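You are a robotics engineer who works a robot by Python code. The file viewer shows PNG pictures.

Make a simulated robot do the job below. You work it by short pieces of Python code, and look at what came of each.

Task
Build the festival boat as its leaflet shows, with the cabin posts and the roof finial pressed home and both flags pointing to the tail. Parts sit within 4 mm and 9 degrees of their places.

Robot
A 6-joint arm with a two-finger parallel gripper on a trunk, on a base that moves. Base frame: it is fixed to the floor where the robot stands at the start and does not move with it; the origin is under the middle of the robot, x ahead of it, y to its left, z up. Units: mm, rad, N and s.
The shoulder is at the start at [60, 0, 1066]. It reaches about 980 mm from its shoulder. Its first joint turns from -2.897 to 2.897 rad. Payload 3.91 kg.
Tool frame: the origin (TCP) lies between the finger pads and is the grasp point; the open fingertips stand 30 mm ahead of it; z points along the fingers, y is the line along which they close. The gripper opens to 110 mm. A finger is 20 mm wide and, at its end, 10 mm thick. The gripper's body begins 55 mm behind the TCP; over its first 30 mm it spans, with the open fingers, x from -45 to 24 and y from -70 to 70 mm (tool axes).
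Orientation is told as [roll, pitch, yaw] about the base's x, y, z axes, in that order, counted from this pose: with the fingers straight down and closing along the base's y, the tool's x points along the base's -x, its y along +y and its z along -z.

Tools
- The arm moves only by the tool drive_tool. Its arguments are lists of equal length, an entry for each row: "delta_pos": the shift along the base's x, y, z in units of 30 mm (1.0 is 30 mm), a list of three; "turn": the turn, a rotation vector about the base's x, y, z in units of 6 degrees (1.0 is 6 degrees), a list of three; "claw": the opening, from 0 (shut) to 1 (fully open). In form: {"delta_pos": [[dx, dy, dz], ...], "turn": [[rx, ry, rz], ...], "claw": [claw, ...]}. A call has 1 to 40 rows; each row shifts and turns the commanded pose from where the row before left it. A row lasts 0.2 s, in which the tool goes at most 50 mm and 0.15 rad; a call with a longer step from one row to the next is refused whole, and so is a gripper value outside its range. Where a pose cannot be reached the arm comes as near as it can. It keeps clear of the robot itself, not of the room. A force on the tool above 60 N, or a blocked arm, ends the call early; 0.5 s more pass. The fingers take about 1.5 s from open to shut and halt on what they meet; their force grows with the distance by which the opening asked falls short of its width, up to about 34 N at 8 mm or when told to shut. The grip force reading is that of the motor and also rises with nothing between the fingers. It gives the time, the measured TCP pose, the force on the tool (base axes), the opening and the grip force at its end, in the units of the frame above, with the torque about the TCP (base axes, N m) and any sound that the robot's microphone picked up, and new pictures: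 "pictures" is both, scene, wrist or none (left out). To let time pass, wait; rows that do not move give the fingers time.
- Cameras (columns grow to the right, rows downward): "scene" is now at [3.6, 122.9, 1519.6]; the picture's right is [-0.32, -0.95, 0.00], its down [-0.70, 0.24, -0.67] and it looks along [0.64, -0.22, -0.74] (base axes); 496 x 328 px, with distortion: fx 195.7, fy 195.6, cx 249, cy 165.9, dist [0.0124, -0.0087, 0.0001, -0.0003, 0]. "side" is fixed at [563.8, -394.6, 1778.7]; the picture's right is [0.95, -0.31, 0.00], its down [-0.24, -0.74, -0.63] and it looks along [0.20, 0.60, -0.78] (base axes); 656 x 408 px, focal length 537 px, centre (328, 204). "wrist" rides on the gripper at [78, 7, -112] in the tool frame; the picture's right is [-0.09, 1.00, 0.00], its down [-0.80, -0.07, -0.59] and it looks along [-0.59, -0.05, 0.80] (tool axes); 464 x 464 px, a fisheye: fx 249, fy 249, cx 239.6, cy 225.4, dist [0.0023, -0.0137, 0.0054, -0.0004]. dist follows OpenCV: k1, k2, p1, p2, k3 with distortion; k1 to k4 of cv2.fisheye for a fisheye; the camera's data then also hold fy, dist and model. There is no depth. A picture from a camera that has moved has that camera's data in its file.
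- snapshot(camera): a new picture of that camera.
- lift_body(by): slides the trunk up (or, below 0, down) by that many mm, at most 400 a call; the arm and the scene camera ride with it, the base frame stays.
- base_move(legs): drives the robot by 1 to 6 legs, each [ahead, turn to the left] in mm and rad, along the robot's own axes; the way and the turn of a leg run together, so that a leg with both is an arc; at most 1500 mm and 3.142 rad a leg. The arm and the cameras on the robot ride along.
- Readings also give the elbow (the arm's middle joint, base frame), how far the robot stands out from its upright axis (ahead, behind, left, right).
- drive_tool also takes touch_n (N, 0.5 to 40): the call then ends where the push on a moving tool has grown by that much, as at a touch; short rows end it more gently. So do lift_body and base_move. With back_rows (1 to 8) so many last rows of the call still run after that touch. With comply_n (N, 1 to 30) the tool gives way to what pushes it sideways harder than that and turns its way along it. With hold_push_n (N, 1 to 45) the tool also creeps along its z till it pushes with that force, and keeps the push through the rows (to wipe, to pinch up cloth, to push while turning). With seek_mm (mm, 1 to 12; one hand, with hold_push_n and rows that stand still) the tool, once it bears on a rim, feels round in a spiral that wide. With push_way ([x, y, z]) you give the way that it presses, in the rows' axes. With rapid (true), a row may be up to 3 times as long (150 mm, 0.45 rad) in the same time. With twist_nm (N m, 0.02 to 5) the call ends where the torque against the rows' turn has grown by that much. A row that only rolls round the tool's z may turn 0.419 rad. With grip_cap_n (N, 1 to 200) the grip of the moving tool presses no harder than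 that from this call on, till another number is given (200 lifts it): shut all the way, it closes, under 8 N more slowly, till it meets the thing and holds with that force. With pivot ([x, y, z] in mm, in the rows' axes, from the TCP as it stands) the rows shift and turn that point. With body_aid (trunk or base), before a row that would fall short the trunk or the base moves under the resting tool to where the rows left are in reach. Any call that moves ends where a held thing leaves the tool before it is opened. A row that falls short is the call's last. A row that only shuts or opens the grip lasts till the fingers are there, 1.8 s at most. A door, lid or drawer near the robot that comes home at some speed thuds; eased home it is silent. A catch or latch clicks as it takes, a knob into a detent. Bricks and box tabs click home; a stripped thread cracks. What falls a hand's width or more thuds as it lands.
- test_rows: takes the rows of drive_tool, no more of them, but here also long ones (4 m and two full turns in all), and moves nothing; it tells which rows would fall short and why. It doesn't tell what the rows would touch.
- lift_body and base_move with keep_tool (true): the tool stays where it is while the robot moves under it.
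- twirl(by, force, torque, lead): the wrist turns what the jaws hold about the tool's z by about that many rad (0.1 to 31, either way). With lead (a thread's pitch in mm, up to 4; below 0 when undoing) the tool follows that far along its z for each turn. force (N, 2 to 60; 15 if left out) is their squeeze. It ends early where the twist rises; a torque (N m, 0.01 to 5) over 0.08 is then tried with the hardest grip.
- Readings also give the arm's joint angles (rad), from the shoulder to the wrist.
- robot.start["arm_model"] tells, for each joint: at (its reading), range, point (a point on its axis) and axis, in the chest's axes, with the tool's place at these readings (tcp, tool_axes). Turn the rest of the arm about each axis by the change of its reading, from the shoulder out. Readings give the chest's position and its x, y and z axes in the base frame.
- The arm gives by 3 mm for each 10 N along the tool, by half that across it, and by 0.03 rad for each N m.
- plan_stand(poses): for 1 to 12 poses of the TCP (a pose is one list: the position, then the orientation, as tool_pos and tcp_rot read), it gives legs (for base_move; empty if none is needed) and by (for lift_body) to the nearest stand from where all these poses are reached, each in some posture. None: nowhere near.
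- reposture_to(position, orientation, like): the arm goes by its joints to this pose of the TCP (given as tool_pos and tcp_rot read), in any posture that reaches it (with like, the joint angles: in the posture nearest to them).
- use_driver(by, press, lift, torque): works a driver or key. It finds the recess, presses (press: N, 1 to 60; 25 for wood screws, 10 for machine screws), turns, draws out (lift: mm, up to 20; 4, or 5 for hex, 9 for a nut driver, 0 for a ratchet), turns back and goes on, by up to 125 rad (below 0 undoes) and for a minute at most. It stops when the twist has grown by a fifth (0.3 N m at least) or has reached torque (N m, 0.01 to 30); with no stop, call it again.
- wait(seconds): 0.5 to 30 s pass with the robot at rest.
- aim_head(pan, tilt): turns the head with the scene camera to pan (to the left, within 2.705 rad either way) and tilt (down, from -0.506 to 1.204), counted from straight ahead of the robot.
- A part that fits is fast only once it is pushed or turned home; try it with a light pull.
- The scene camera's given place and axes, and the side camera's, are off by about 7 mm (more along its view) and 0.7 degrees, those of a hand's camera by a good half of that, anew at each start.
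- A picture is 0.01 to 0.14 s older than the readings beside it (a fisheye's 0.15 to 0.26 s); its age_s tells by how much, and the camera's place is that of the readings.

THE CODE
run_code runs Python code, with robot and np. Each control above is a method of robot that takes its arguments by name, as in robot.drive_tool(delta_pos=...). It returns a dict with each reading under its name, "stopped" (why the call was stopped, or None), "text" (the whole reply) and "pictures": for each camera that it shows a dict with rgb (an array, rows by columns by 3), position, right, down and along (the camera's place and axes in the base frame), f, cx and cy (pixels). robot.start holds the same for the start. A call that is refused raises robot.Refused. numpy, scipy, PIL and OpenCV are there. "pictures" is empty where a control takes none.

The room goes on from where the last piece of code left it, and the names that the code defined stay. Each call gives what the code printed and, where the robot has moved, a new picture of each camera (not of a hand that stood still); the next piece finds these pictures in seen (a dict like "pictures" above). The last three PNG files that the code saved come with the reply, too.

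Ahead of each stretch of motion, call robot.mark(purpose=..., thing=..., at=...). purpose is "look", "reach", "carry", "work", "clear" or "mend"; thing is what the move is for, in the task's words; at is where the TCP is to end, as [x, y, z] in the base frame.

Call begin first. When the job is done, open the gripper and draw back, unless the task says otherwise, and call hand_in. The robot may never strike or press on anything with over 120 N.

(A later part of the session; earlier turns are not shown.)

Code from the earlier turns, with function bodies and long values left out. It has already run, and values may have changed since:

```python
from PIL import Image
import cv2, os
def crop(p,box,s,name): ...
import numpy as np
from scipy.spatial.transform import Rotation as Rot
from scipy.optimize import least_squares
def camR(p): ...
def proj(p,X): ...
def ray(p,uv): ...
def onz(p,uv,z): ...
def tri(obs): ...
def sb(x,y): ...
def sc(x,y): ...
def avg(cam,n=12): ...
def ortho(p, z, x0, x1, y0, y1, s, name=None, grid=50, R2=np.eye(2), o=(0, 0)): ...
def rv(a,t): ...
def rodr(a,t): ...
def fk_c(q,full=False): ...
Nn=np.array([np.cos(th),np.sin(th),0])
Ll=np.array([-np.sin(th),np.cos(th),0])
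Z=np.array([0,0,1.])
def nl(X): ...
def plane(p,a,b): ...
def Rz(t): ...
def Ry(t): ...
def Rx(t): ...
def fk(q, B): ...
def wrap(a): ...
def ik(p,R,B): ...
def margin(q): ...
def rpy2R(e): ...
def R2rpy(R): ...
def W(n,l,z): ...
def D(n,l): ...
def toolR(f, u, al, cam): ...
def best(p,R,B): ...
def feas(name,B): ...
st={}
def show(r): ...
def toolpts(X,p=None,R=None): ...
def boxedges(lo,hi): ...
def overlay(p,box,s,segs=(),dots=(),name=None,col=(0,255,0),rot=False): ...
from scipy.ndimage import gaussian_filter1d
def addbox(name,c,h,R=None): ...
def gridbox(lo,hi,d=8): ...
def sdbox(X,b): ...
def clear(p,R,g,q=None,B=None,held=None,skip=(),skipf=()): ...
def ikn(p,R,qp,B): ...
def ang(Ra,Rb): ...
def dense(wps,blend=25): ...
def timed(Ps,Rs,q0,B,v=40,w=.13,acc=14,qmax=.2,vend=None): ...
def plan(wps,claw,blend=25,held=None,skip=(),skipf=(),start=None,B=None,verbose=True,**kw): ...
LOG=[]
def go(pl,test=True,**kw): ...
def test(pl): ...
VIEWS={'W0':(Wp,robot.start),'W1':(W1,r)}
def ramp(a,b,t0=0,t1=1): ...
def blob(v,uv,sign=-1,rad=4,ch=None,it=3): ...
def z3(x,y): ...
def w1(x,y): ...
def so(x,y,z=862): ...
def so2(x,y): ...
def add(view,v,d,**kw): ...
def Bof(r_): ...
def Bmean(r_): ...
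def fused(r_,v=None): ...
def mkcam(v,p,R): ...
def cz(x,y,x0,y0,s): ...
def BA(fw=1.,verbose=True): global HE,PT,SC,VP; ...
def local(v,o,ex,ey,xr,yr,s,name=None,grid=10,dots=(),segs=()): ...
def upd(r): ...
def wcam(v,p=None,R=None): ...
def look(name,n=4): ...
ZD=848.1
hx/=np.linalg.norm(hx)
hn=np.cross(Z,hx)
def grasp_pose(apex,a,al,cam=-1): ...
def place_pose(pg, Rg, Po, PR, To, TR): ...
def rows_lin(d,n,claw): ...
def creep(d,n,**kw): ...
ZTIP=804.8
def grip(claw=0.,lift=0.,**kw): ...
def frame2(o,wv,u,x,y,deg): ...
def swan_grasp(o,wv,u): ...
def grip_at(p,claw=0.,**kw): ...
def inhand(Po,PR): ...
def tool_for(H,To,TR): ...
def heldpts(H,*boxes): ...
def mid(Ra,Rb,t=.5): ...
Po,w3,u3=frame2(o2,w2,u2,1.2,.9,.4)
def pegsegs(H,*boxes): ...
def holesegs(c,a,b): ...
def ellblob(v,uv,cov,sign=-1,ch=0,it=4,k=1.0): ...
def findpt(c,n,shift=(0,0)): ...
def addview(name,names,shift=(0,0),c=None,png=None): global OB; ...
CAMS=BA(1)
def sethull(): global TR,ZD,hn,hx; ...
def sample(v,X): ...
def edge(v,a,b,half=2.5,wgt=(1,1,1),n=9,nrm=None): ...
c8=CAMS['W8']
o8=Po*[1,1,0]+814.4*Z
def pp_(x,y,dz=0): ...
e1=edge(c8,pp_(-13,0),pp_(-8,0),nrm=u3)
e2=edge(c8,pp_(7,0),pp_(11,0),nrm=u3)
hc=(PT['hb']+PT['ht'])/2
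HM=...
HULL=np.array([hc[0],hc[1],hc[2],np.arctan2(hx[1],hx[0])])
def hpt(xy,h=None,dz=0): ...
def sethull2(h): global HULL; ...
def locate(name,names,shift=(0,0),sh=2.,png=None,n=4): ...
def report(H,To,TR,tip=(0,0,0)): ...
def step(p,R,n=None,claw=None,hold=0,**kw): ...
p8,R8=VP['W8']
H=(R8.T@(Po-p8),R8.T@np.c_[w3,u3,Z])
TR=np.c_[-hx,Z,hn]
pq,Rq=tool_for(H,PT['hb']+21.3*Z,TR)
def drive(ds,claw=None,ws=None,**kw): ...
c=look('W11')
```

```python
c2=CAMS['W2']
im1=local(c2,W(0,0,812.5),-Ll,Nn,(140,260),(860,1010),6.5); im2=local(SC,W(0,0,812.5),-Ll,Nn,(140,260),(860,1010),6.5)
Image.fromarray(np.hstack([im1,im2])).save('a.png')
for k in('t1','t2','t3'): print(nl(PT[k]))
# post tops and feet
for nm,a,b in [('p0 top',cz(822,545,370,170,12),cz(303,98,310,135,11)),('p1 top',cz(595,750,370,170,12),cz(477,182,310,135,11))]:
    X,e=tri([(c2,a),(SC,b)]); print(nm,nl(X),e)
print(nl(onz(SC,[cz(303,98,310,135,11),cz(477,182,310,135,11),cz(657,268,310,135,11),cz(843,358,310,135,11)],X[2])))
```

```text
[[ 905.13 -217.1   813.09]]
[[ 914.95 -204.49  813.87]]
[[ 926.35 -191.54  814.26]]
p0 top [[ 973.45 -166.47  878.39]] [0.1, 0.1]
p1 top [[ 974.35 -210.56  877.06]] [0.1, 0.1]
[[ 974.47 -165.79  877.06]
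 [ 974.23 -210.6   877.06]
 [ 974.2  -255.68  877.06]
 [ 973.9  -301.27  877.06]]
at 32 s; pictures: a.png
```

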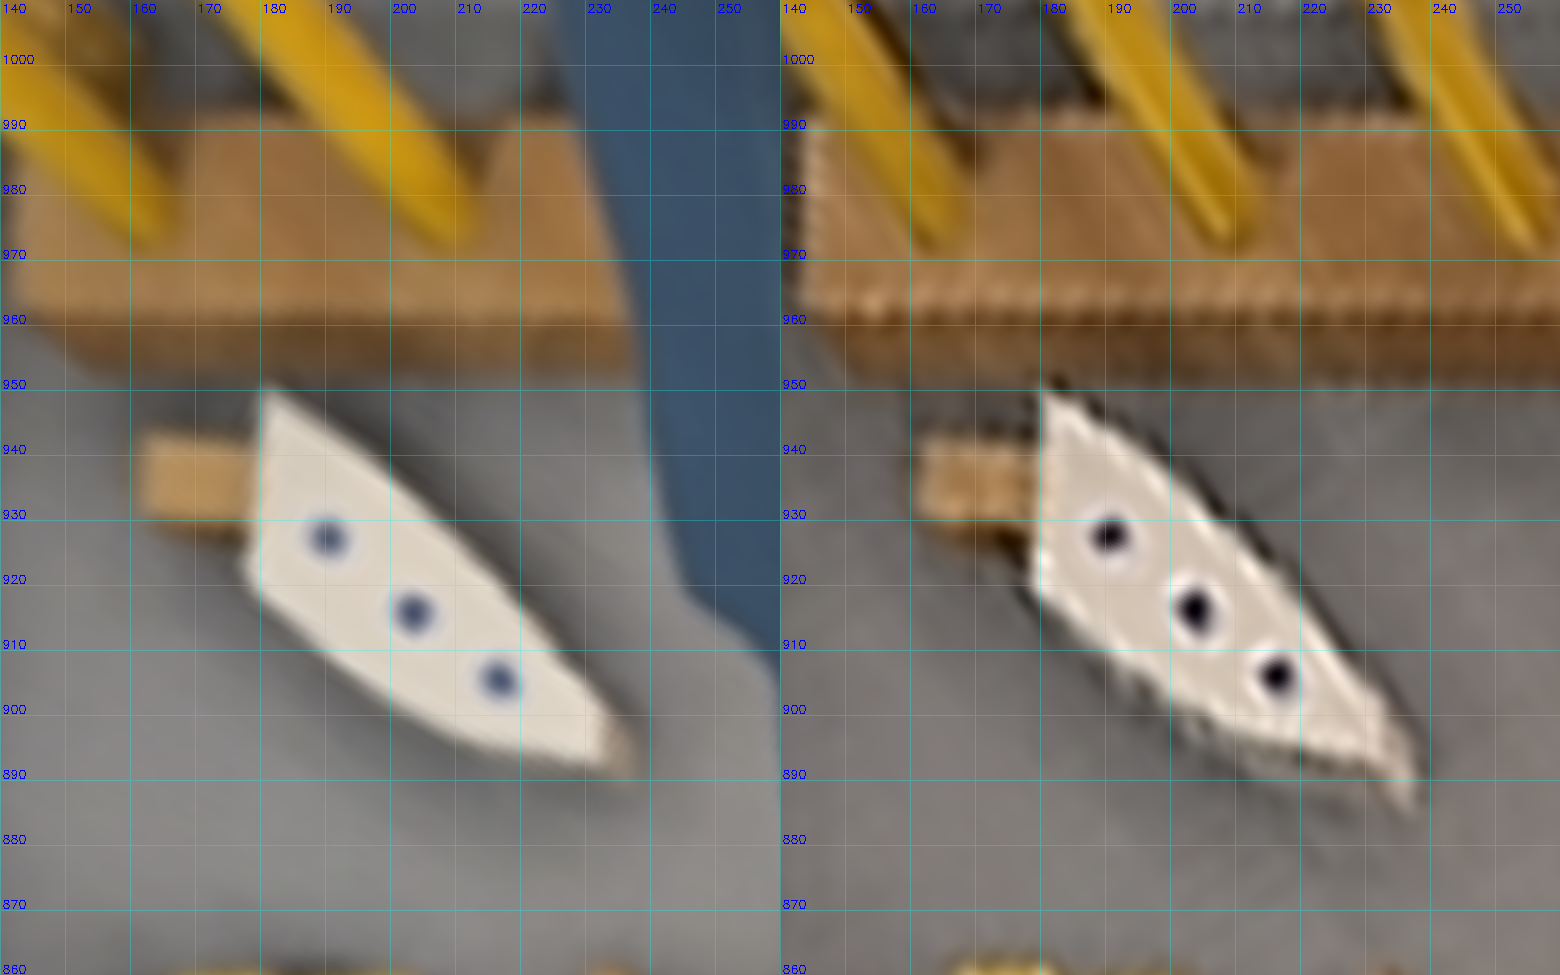

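```python
print('wall foot',nl(onz(SC,[(272,108),(521,229),(655,292)],802)))
addbox('rack',W(974,-233.5,811),(15,90,7))
for i,l in enumerate((-166,-211,-256,-301)): addbox('post%d'%i,W(974,l,841),(5.5,5.5,38))
HR=lambda: np.c_[hn,-hx,Z]
addbox('swan',hpt((165,0),dz=38),(5,26,38),HR())
addbox('roof0',W(743.6,-298,818),(30,39,15))
a_=D(-.65,-.76); ut=D(-.07,-1); wt=np.cross(ut,Z); Po=W(935.5,-180,809.3); PR=np.c_[wt,ut,Z]; print(nl(wt))
TR=np.c_[-hx,Z,hn]
for ald in (30,36,42,48):
  for cam in (-1,1):
    pg,Rg=grasp_pose(W(914,-206.5,ZTIP+.7),a_,np.radians(ald),cam); pq,Rq=place_pose(pg,Rg,Po,PR,PT['ht'],TR)
    print(ald,cam,ik(pg,Rg,st['B'])[0],ik(pq,Rq,st['B'])[0],clear(pg,Rg,42,skipf=('table',))[:2],clear(pq,Rq,24)[:2])
```

```text
wall foot [[1053.16   98.18  802.  ]
 [1044.85 -620.82  802.  ]
 [1046.68 -912.43  802.  ]]
[[-1.    0.07  0.  ]]
30 -1 [-0.16  0.96  1.44  0.83  0.46  1.71] [-0.32  0.96  1.64  0.03  1.7  -2.42] [(10.7, 'fing', 'rack'), (20.2, 'fing', 'post1')] [(4.8, 'fing', 'hull'), (14.8, 'body', 'roof0')]
30 1 [-0.16  0.96  1.44  0.83  0.46 -1.43] [-0.32  0.96  1.64  0.03  1.7   0.73] [(10.7, 'fing', 'rack'), (20.2, 'fing', 'post1')] [(4.8, 'fing', 'hull'), (46.3, 'body', 'table')]
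36 -1 [-0.14  0.96  1.51  1.16  0.45  1.37] [-0.35  0.92  1.68 -0.01  1.62 -2.41] [(11.5, 'fing', 'rack'), (21.0, 'fing', 'post1')] [(5.9, 'fing', 'hull'), (29.3, 'body', 'roof0')]
36 1 [-0.14  0.96  1.51  1.16  0.45 -1.77] [-0.35  0.92  1.68 -0.01  1.62  0.73] [(11.5, 'fing', 'rack'), (21.0, 'fing', 'post1')] [(5.9, 'fing', 'hull'), (48.1, 'fing', 'table')]
42 -1 [-0.11  0.96  1.56  1.48  0.49  1.05] [-0.38  0.87  1.72 -0.06  1.55 -2.39] [(12.3, 'fing', 'rack'), (21.8, 'fing', 'post1')] [(7.1, 'fing', 'hull'), (37.2, 'wrist', 'leaflet')]
42 1 [-0.11  0.96  1.56  1.48  0.49 -2.09] [-0.38  0.87  1.72 -0.06  1.55  0.75] [(12.3, 'fing', 'rack'), (20.9, 'body', 'roof0')] [(7.1, 'fing', 'hull'), (37.2, 'wrist', 'leaflet')]
48 -1 [-0.09  0.97  1.6   1.72  0.56  0.8 ] [-0.41  0.83  1.77 -0.1   1.48 -2.37] [(13.3, 'fing', 'rack'), (22.7, 'fing', 'post1')] [(8.4, 'fing', 'hull'), (25.4, 'wrist', 'leaflet')]
48 1 [-0.09  0.97  1.6   1.72  0.56 -2.34] [-0.41  0.83  1.77 -0.1   1.48  0.77] [(9.4, 'body', 'roof0'), (13.3, 'fing', 'rack')] [(8.4, 'fing', 'hull'), (25.4, 'wrist', 'leaflet')]
at 32 s; pictures: none, as the robot has not moved
```

```python
addbox('wall',W(1145,-400,1200),(100,1500,800))
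def qof(p,R,near=None,B=None):
    s=ik(p,R,st['B'] if B is None else B)
    if not s: raise ValueError('no ik')
    return s[0] if near is None else min(s,key=lambda q:np.abs(q-near).sum())
def arc(pa,Ra,pb,Rb,up=30,side=np.zeros(3),N=10,qa=None,qb=None,t0=0.,t1=1.,B=None):
    """waypoints a->b, position on a bowed line, orientation as the joints would turn it"""
    B=st['B'] if B is None else B
    qa=qof(pa,Ra,B=B) if qa is None else qa; qb=qof(pb,Rb,B=B) if qb is None else qb; out=[(pa,Ra)]
    for t in np.linspace(0,1,N+1)[1:-1]:
        k=np.clip((t-t0)/(t1-t0),0,1)
        out.append((pa+(pb-pa)*t+(up*Z+side)*4*t*(1-t),fk(qa+(qb-qa)*k,B)[1]))
    return out+[(pb,Rb)]
pg,Rg=grasp_pose(W(914,-206.5,ZTIP+.7),a_,np.radians(38))
robot.mark(purpose='clear',thing='swan head',at=(st['p']-45*st['R'][:,2]).tolist())
r=grip(.36,0,pictures='wrist')
pa=st['p']-50*st['R'][:,2]
pl=plan(arc(pa,st['R'],pg+40*Z,Rg,up=45),ramp(.36,.42,.3,.6),skipf=('swan',)); test(pl)
```

```text
stop: None | t 32.8 nl [ 564.23 -599.61  883.38] F(nlz) [-0.42 -0.69 -0.3 ] M [0.0, -0.02, -0.04] open 39.4 grip 0.1 q [ 0.47  0.81  1.75 -0.18  1.39  2.74]
    mean force: [-0.23, -0.29, 0.24]
    joints allow a turn about the tool's z of: [0.175, -5.76]
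rows 19 joint margin 0.26 min|q5| 0.48 q end [-0.13  0.88  1.54  1.17  0.48  1.38] clear [(8.8, ('fing', 'hull'), 1), (19.6, ('fing', 'post1'), 19), (29.9, ('fing', 'post2'), 19), (33.7, ('fing', 'rack'), 19)]
every row is in reach
at 33 s; pictures: scene, wrist, side
```

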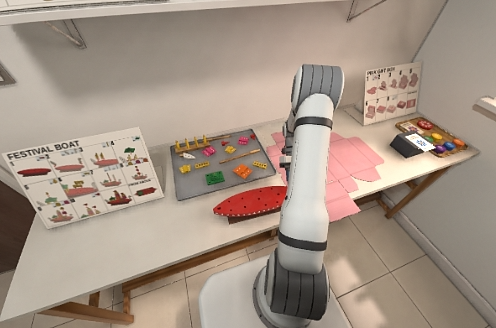

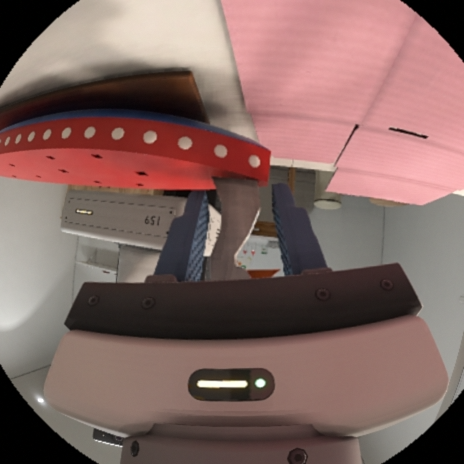

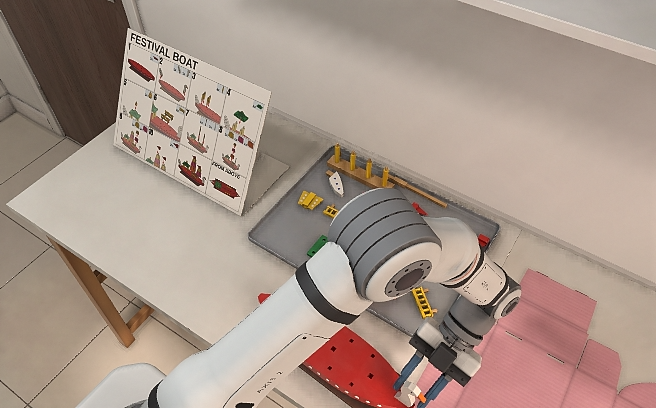

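```python
pl=plan(arc(pa,st['R'],pg+50*Z,Rg,up=45)+[(pg+16*Z,Rg)],ramp(.36,.42,.3,.6),skipf=('swan',))
robot.mark(purpose='reach',thing='tail',at=pg.tolist())
r=go(pl); c=look('W12')
o=W(935.5,-180,814.3)
local(c,o,wt,ut,(-45,60),(-30,70),11,'a.png'); crop(c,(0,0,464,300),3,'b.png')
```

```text
rows 20 joint margin 0.26 min|q5| 0.46 q end [-0.13  0.93  1.53  1.23  0.46  1.31] clear [(8.6, ('fing', 'hull'), 1), (16.9, ('fing', 'table'), 20), (17.5, ('fing', 'rack'), 20), (19.6, ('fing', 'post1'), 19)]
stop: None | t 37.3 nl [ 906.43 -215.59  850.01] F(nlz) [-0.22  0.05  0.1 ] M [0.02, 0.0, 0.01] open 46.5 grip 0.0 q [-0.13  0.93  1.53  1.23  0.47  1.31]
    joints allow a turn about the tool's z of: [1.571, -4.189]
   off target nlz [-0.17 -0.44 -0.67] deg 0.37
at 37 s; pictures: scene, wrist, side, a.png, b.png
```

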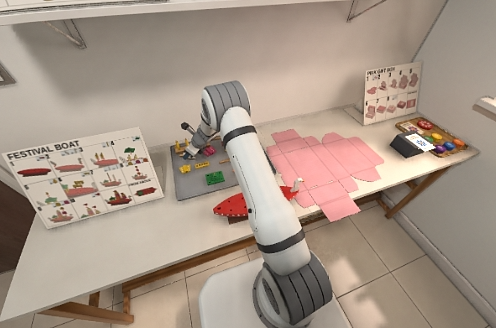

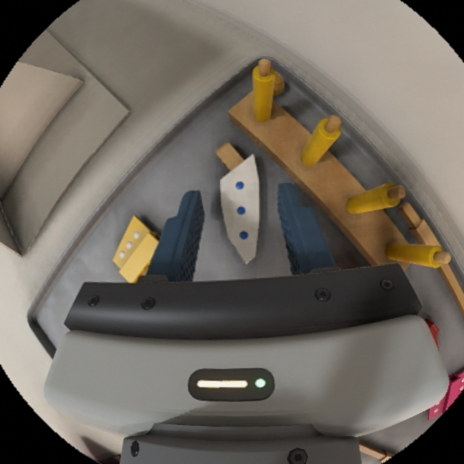

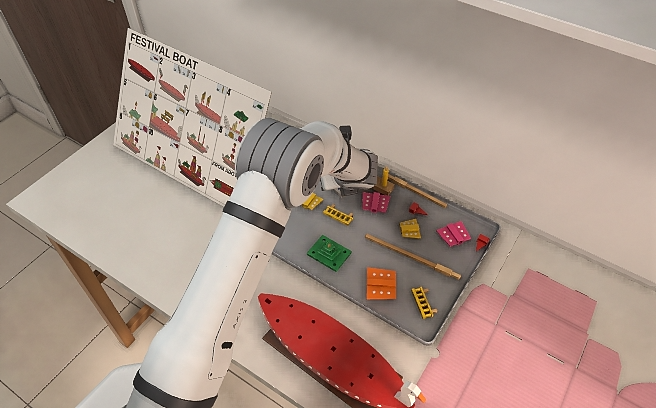

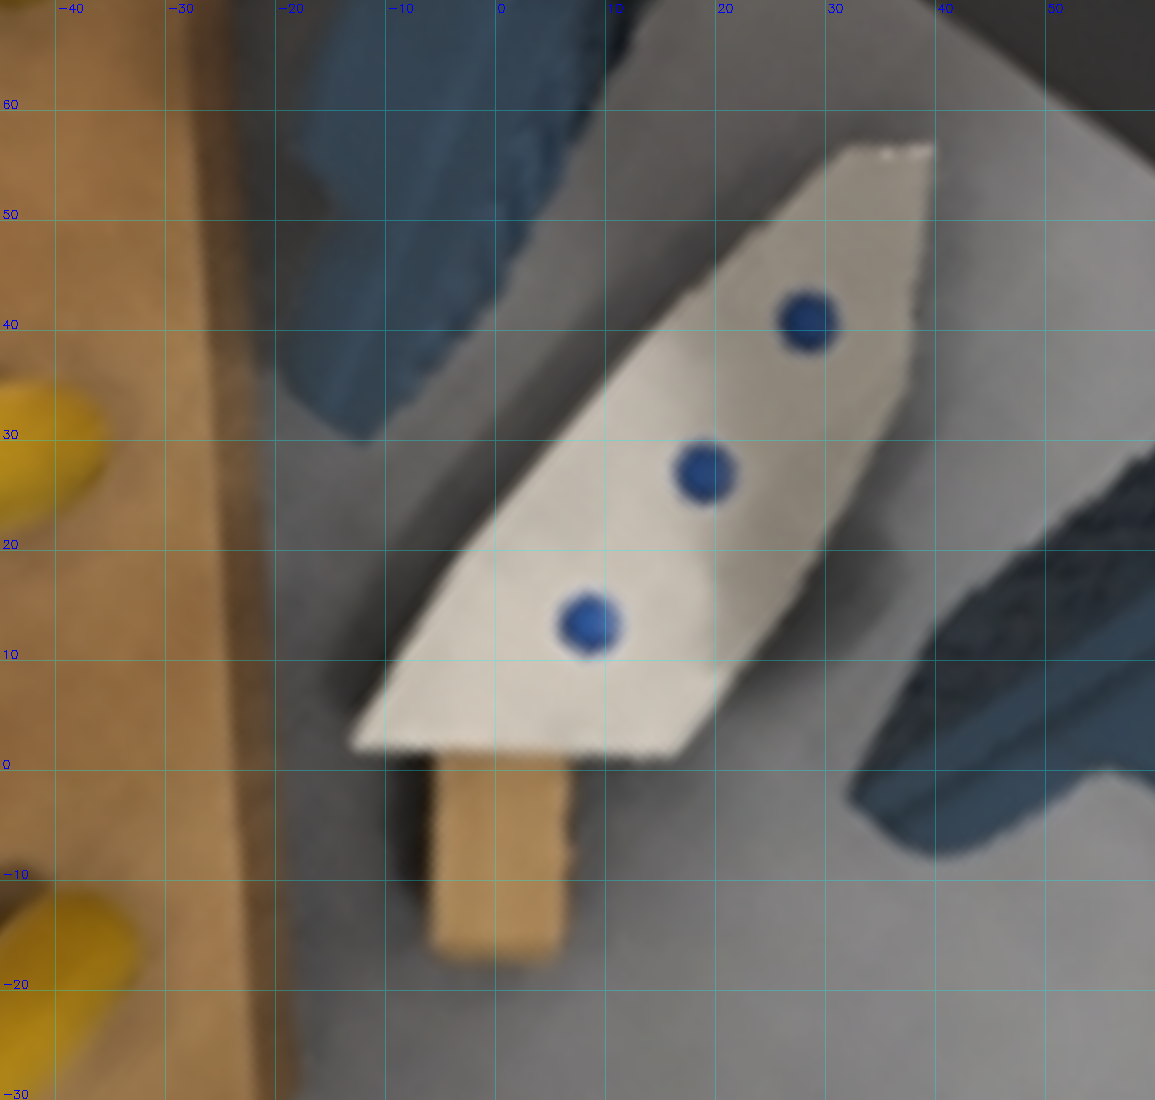

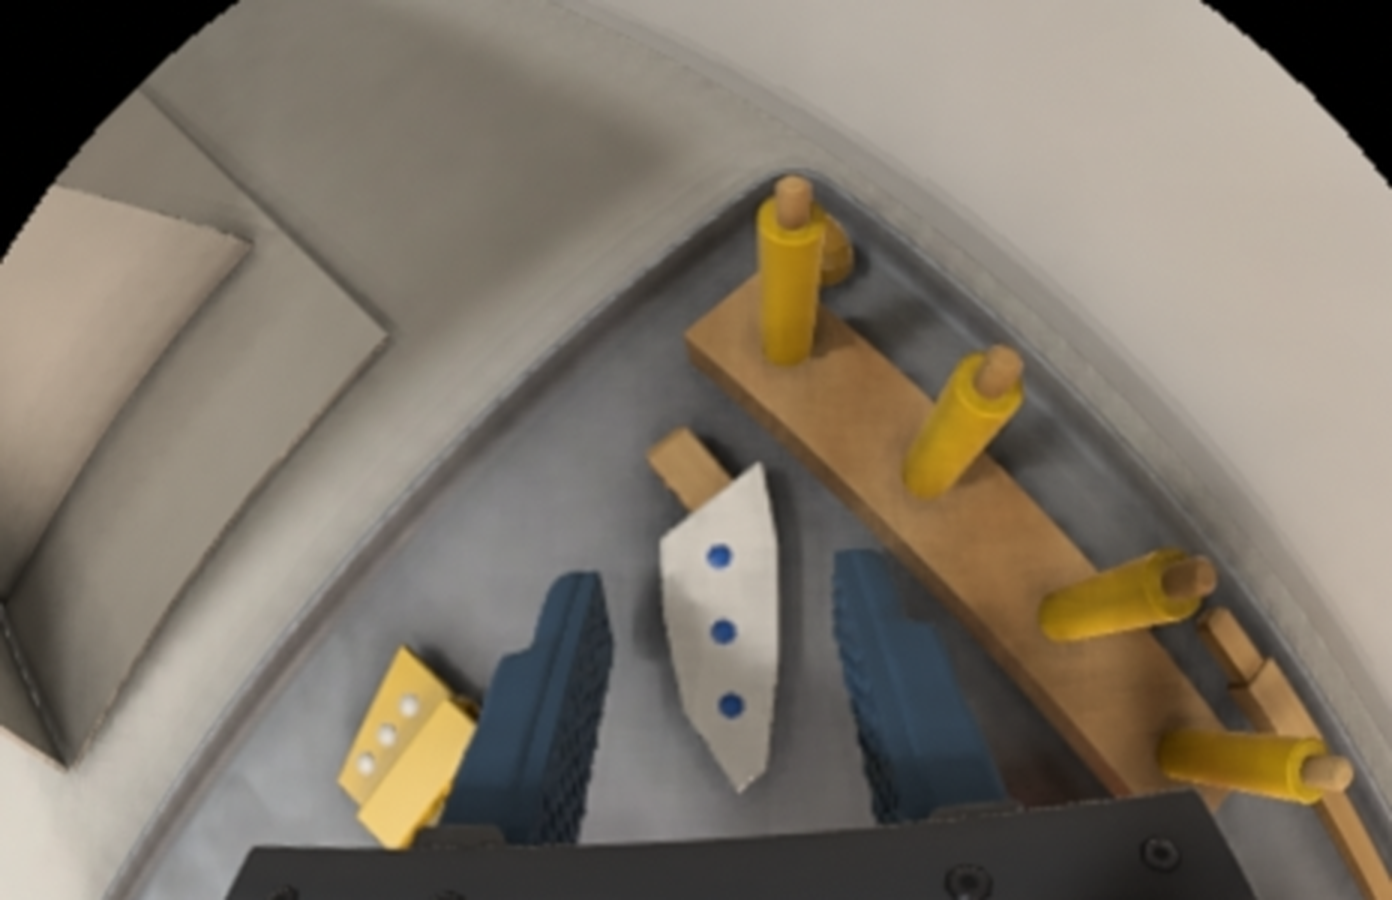

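```python
c12=c
t_=np.radians(36); a_=ut*np.cos(t_)+wt*np.sin(t_); b_=wt*np.cos(t_)-ut*np.sin(t_)
apex=o+33*a_-.45*b_; apex[2]=ZTIP+.9
pg,Rg=grasp_pose(apex,a_,np.radians(38))
dots0=[o+x*wt+y*ut for x,y in((8.6,13.2),(19,27),(28.4,40.8))]
def dotpos(c,Xs,sign=-1,ch=0,rad=6): return np.array([onz(c,blob(c,proj(c,X)[0],sign,rad,ch),X[2])[0] for X in Xs])
d12=dotpos(c12,dots0)
pl=plan([(pg,Rg)],.42,skipf=('table',),v=10,acc=5); r=go(pl,pictures='wrist')
c13=look('W13'); d13=dotpos(c13,dots0); print(nl(d13-d12))
if np.abs(d13-d12).max()<2:
    r=grip(0); c14=look('W14'); d14=dotpos(c14,dots0); print(nl(d14-d13))
    local(c14,o,wt,ut,(-25,50),(-25,65),13,'a.png',grid=5);
```

```text
rows 4 joint margin 1.04 min|q5| 0.46 q end [-0.13  0.96  1.52  1.26  0.46  1.27] clear [(9.4, ('fing', 'rack'), 4), (18.9, ('fing', 'post1'), 4), (27.5, ('body', 'post2'), 4), (29.7, ('fing', 'post2'), 1)]
stop: None | t 38.4 nl [ 907.39 -213.61  837.03] F(nlz) [-0.06 -0.08 -0.1 ] M [-0.01, 0.01, 0.01] open 46.5 grip 0.0 q [-0.13  0.95  1.52  1.26  0.47  1.27]
    joints allow a turn about the tool's z of: [1.745, -4.189]
   off target nlz [0.07 0.67 2.15] deg 0.41
[[0.76 0.47 0.  ]
 [0.97 0.47 0.  ]
 [0.7  0.38 0.  ]]
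stop: None | t 39.4 nl [ 906.69 -213.38  836.62] F(nlz) [-0.6   0.85  0.7 ] M [0.04, -0.03, 0.04] open 24.8 grip 33.7 q [-0.13  0.95  1.52  1.28  0.46  1.25]
    mean force: [0.01, -0.21, 0.29]
    joints allow a turn about the tool's z of: [1.745, -4.189]
[[-0.22  1.27  0.  ]
 [-0.07  0.64  0.  ]
 [ 1.07  0.3   0.  ]]
at 39 s; pictures: scene, wrist, side, a.png
```

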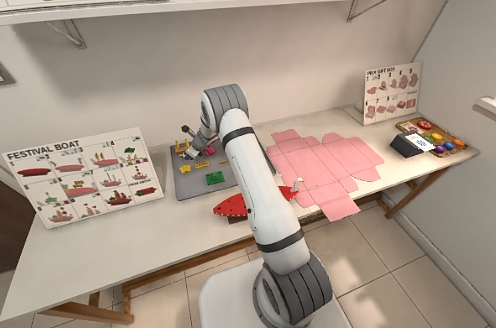

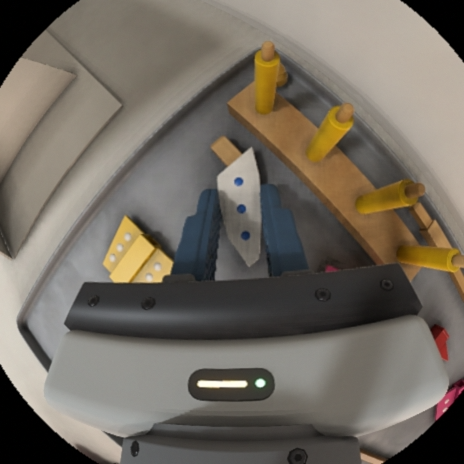

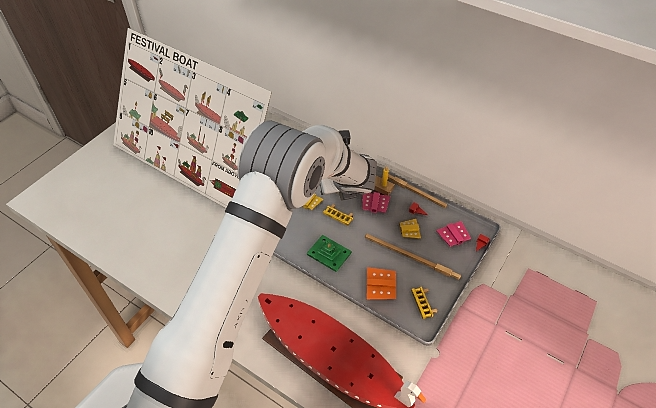

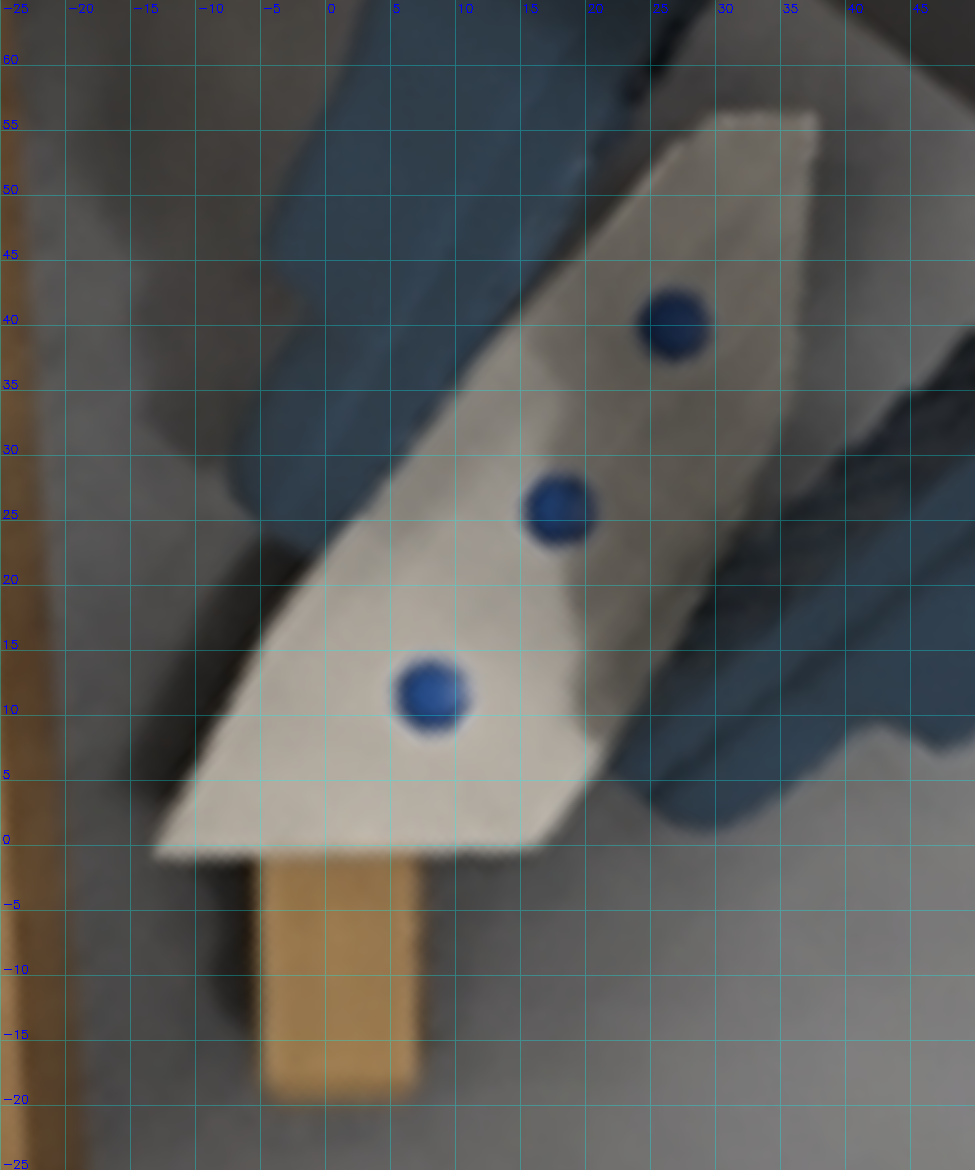

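```python
def fit_peg(c,o,w,u,sh=((-12,-8),(8,14)),hw=6,ys=((-7,-2),(-16,-11)),dz=-1):
    for it in range(2):
        f=lambda x,y,d=0:o+x*w+y*u+d*Z
        e=[edge(c,f(a,0),f(b,0),nrm=u) for a,b in sh]; xm=[np.mean(s) for s in sh]
        sl=(e[1]-e[0])/(xm[1]-xm[0]); y0=e[0]-sl*xm[0]
        sd=np.array([[edge(c,f(s*hw,a,dz),f(s*hw,b,dz),half=1.8,nrm=w,wgt=(1,0,-1)) for s in(-1,1)] for a,b in ys])
        o,w,u=frame2(o,w,u,sd.mean(),y0,np.degrees(sl))
    print('peg side offsets',sd.round(2).tolist(),'shoulder',np.round(e,2)); return o,w,u
o3,w3,u3=fit_peg(c14,*frame2(o,wt,ut,1,-.7,1.3)); print((o3-o)@wt,(o3-o)@ut,np.degrees(np.arctan2(w3@ut,w3@wt)))
H=inhand(o3-5*Z,np.c_[w3,u3,Z]); HP=heldpts(H,((-6,-19.5,-4),(6,0,4)),((-14,0,-5),(27,20,5)),((0,20,-5),(38,57,5)))
TR=np.c_[-hx,Z,hn]; pq,Rq=tool_for(H,PT['ht'],TR)
p1=st['p']+70*Z-15*Nn
pl=plan([(st['p']+30*Z,st['R'])]+arc(p1,st['R'],pq+75*Z,Rq,up=35,side=-70*Ll,N=14)+[(pq+25*Z,Rq)],0,held=HP); test(pl)
```

```text
peg side offsets [[-0.33, 0.41], [-0.33, 0.18]] shoulder [ 0. -0.]
0.7034833981004561 -0.7072116224087627 1.2723071048626138
rows 43 joint margin 0.29 min|q5| 0.46 q end [-0.36  0.86  1.7  -0.04  1.64 -2.39] clear [(5.5, ('held', 'hull'), 43), (8.9, ('held', 'table'), 1), (10.2, ('held', 'rack'), 1), (11.2, ('fing', 'table'), 1)]
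every row is in reach
at 39 s; pictures: scene, wrist, side
```

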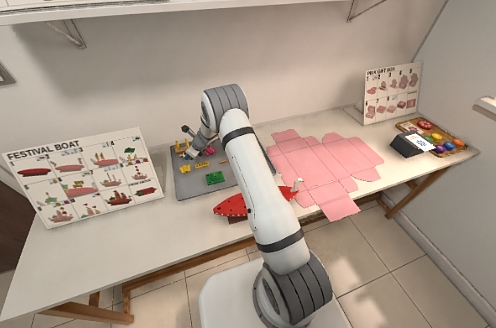

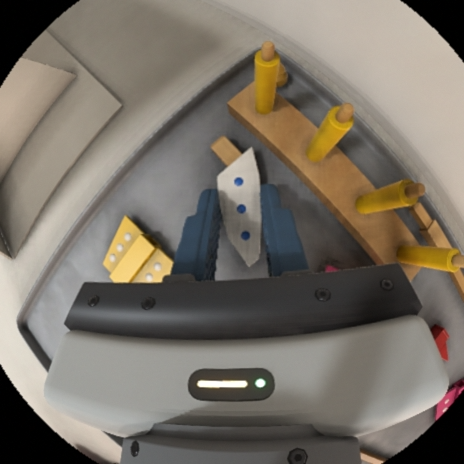

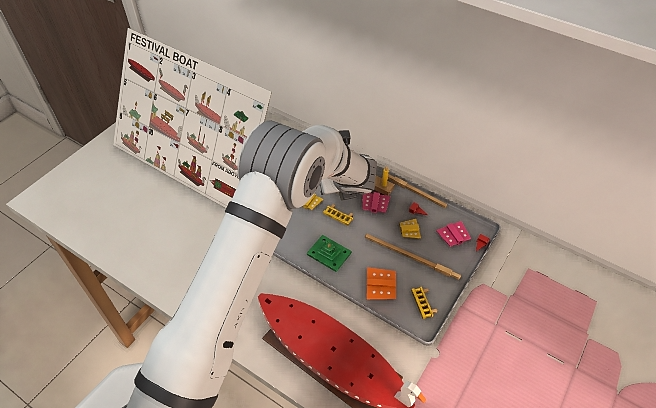

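```python
H=inhand(o3+.15*w3-5*Z,np.c_[w3,u3,Z]); pq,Rq=tool_for(H,PT['ht'],TR)
pl=plan([(st['p']+30*Z,st['R'])]+arc(p1,st['R'],pq+75*Z,Rq,up=35,side=-70*Ll,N=14)+[(pq+24*Z,Rq)],0,held=HP,w=.146,qmax=.23); print(pl['clear'][:12])
assert pl['n']<=40 and pl['clear'][0][0]>3
robot.mark(purpose='carry',thing='tail',at=pq.tolist())
r=go(pl)
c=locate('W15',['hpTF','hpTN','hpBF','hpBN','hm1','hrTF','hrTN'],sh=.7,png='b.png'); report(H,PT['ht'],TR,(0,-19.5,0))
overlay(c,(170,100,290,220),9,pegsegs(H,((-6,-19.5,-4),(6,0,4)))+holesegs(PT['ht'],6.3,4.3),[toolpts(H[0]+H[1]@(np.c_[w3,u3,Z].T@(d-o3+5*Z))) for d in d14],name='a.png',rot=True);
```

```text
rows 39 joint margin 0.29 min|q5| 0.46 q end [-0.36  0.86  1.7  -0.04  1.64 -2.39] clear [(4.5, ('held', 'hull'), 39), (8.9, ('held', 'table'), 1), (10.2, ('held', 'rack'), 1), (11.2, ('fing', 'table'), 1)]
[(4.5, ('held', 'hull'), 39), (8.9, ('held', 'table'), 1), (10.2, ('held', 'rack'), 1), (11.2, ('fing', 'table'), 1), (20.3, ('fing', 'rack'), 1), (23.2, ('held', 'post0'), 2), (23.3, ('held', 'post1'), 2), (25.6, ('fing', 'hull'), 39), (29.2, ('fing', 'post1'), 2), (43.6, ('wrist', 'leaflet'), 37), (46.5, ('fore', 'leaflet'), 39), (51.4, ('held', 'post2'), 3)]
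stop: None | t 47.6 nl [ 587.52 -254.45  908.47] F(nlz) [ 0.61 -0.35  0.3 ] M [0.0, 0.01, 0.02] open 24.8 grip 34.2 q [-0.36  0.86  1.7  -0.03  1.64 -2.39]
    joints allow a turn about the tool's z of: [5.411, -0.524]
   off target nlz [-0.41 -0.54 -0.76] deg 0.47
locate: tool d [ 0.05 -0.04  0.81] hull d [-0.14  0.12] -0.11 deg res {'hpTF': 0.11, 'hpTN': 0.1, 'hpBF': 0.11, 'hpBN': 0.1, 'hm1': 0.11, 'hrTF': 0.1, 'hrTN': 0.23}
tip - target (along, across, up): 0.74 -0.84 5.10  tilt deg about (along, across, up): -0.40 0.03 -0.32
at 48 s; pictures: scene, wrist, side, b.png, a.png
```

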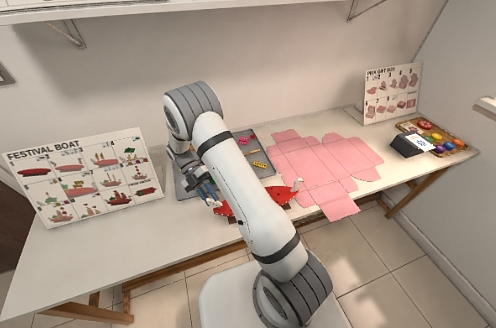

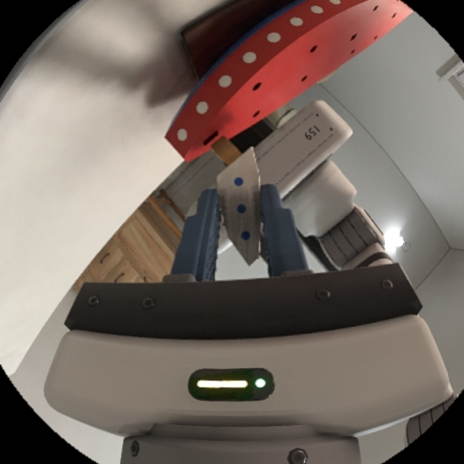

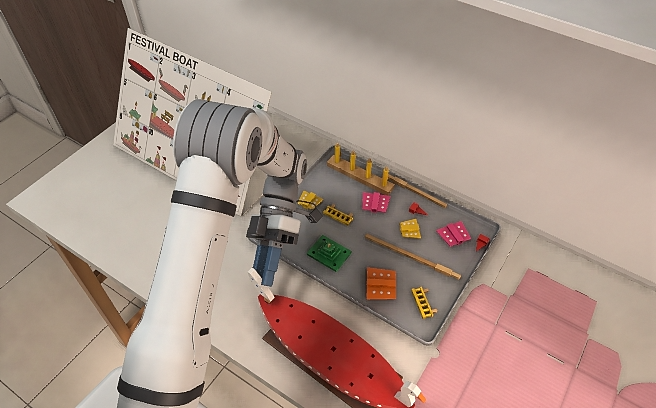

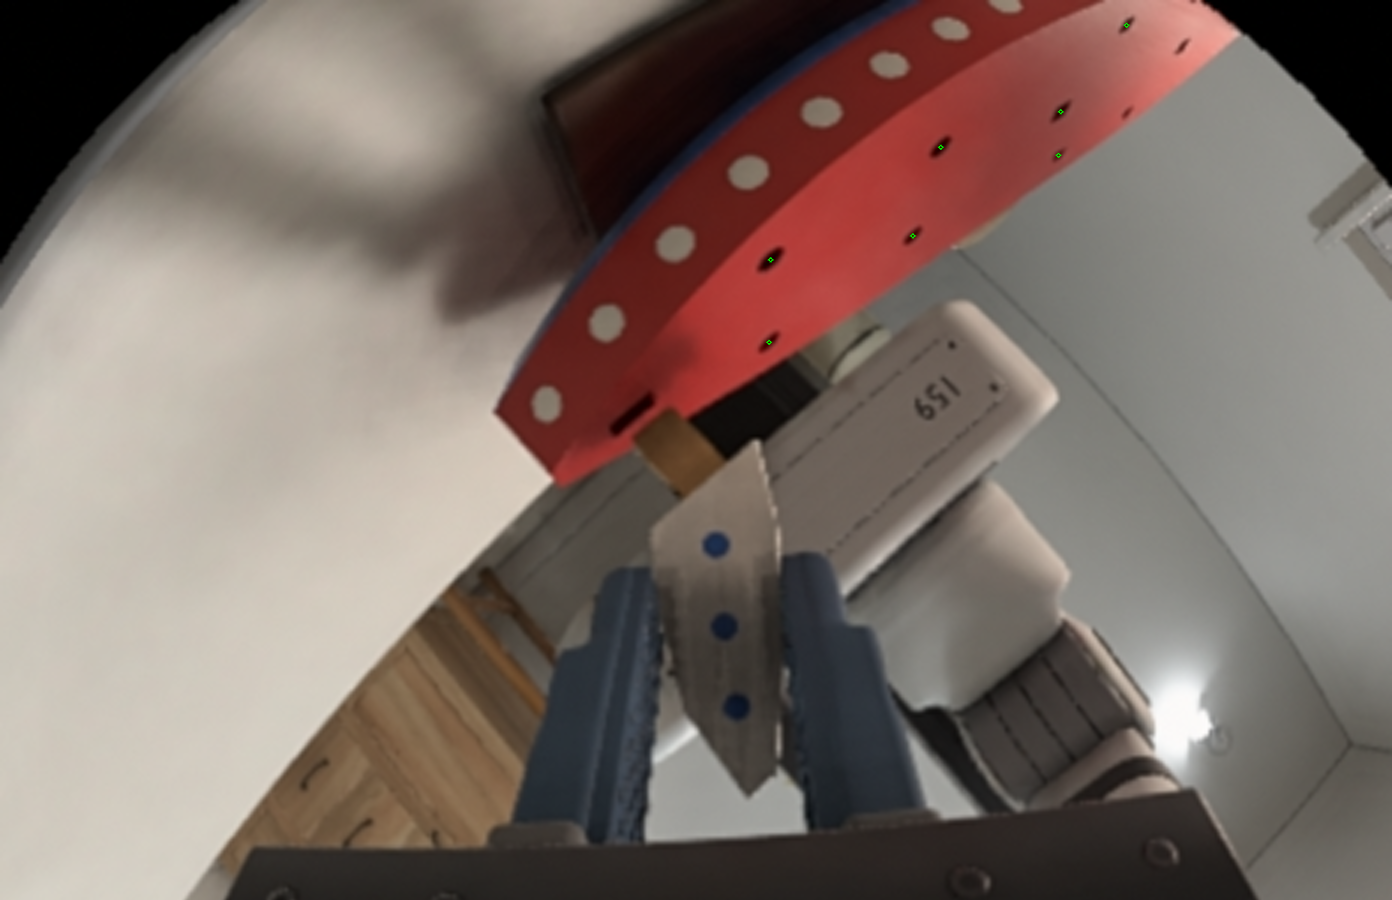

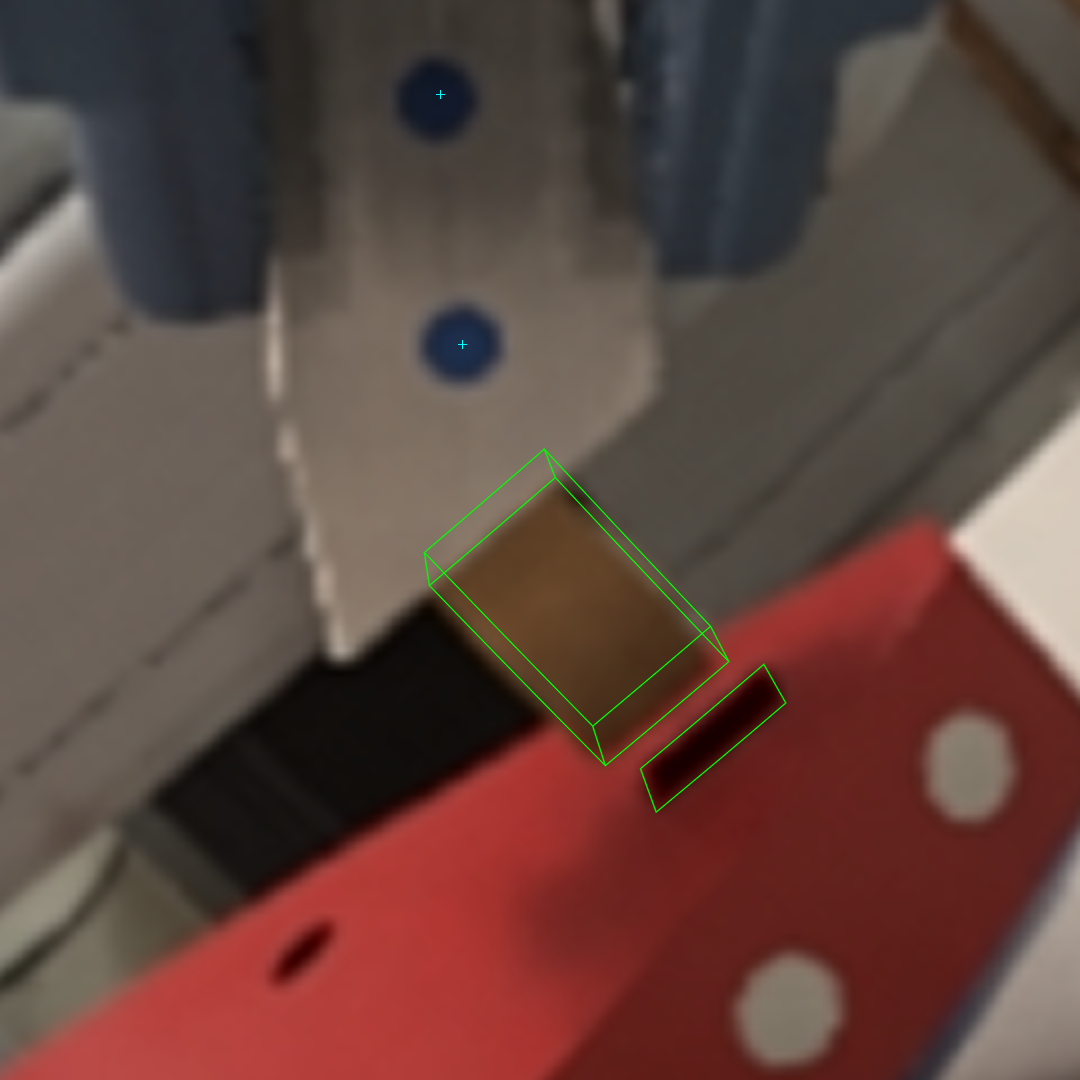

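```python
def insert(H,To,TR,depth,tipgap=1.2,touch=7,extra=2.4,fast=3.,gain=.9,**kw):
    """origin of the part frame goes to To; the peg is depth long"""
    pq,Rq=tool_for(H,To,TR); pa=pq+(depth+tipgap)*Z; d=pa-st['p']; d[:2]*=gain
    w=Rot.from_matrix(Rq@st['R'].T).as_rotvec(); n=max(2,int(np.ceil(abs(d[2])/3)))
    ds=[d/n]*n+[-1.2*Z]*3; rest=depth+tipgap-3.6-1.5; m=max(1,int(np.ceil(rest/fast))); ds+=[-rest/m*Z]*m; k=int(np.ceil((1.5+extra)/.7)); ds+=[-(1.5+extra)/k*Z]*k
    r=drive(ds,ws=[w/n]*n+[np.zeros(3)]*(len(ds)-n),touch_n=touch,**kw); report(H,To,TR); return r
r=insert(H,PT['ht'],TR,19.5,pictures='wrist')
c=look('W16'); overlay(c,(170,100,290,220),8,holesegs(PT['ht'],6.3,4.3),name='a.png',rot=True);
```

```text
stop: stopped in row 17: the force on the tool changed by as much as was asked; the commanded pose now lies on the row's line, as far along as the tool got | t 51.5 nl [ 588.53 -253.6   885.67] F(nlz) [-0.04  0.92  1.5 ] M [-0.06, 0.03, -0.03] open 24.8 grip 34.3 q [-0.37  0.91  1.68 -0.04  1.61 -2.39]
    joints allow a turn about the tool's z of: [5.411, -0.524]
    stopped in row 17: the force on the tool changed by as much as was asked; the commanded pose now lies on the row's line, as far along as the tool got
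tip - target (along, across, up): -0.12 0.46 0.51  tilt deg about (along, across, up): -0.04 -0.10 0.12
at 51 s; pictures: scene, wrist, side, a.png
```

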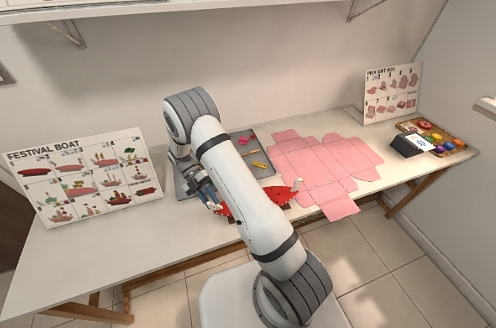

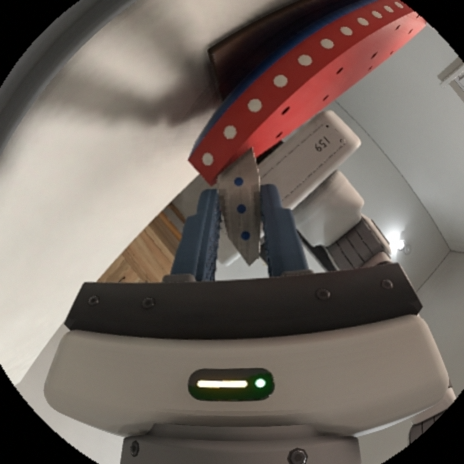

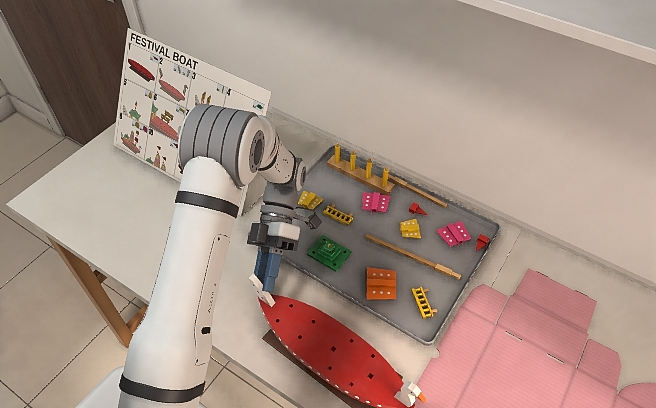

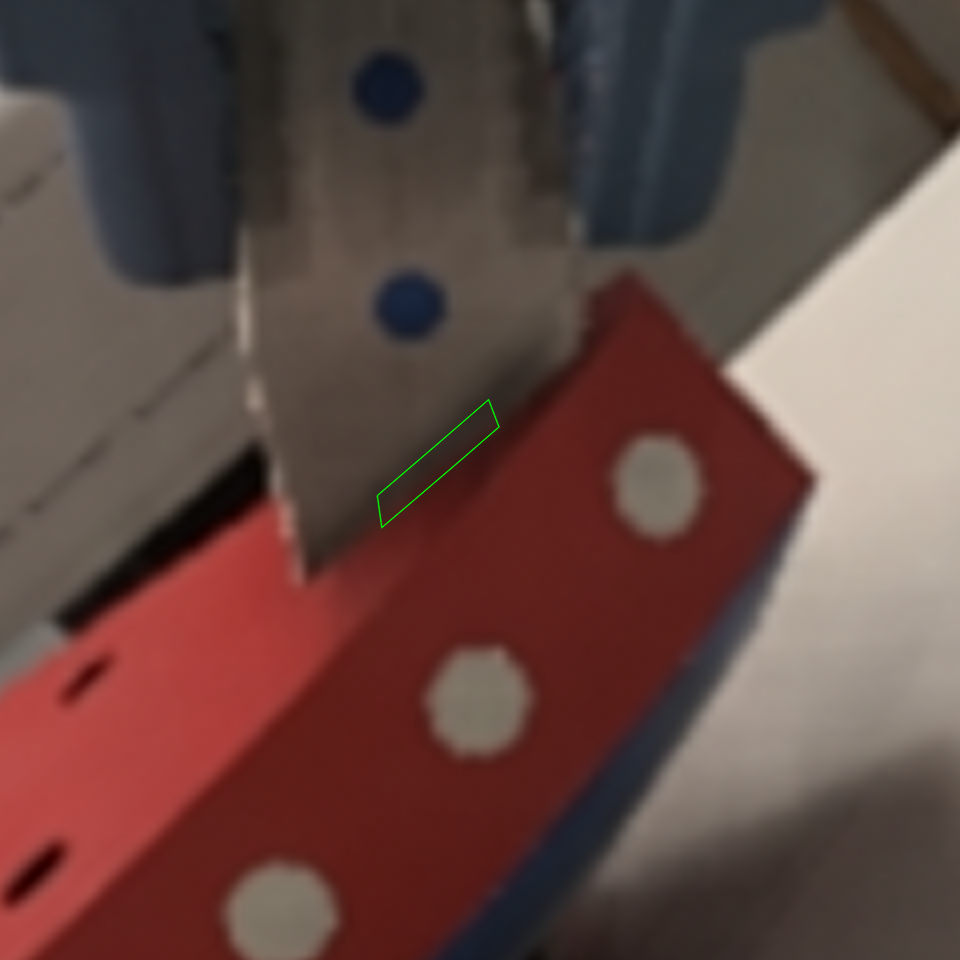

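```python
def circ(cn,r,n=16,ax=Z):
    e1=np.cross(ax,Ll); e1/=np.linalg.norm(e1); e2=np.cross(ax,e1)
    q=[cn+r*(np.cos(t)*e1+np.sin(t)*e2) for t in np.linspace(0,2*np.pi,n+1)]; return list(zip(q[:-1],q[1:]))
def postsegs(b,zs=(818.3,870,878),ax=Z):
    f=lambda z:b+ax*(z-b[2])
    return circ(f(zs[0]),5.5,ax=ax)+circ(f(zs[1]),5.5,ax=ax)+circ(f(zs[2]),3,ax=ax)
PL=[W(974.2,l,818.3) for l in(-166,-211,-256,-301)]
sg=sum([postsegs(b) for b in PL],[])
overlay(c12,(240,50,464,280),5.5,sg,name='a.png'); overlay(c14,(240,30,464,280),5.5,sg,name='b.png');
```

```text
at 51 s; pictures: a.png, b.png
```

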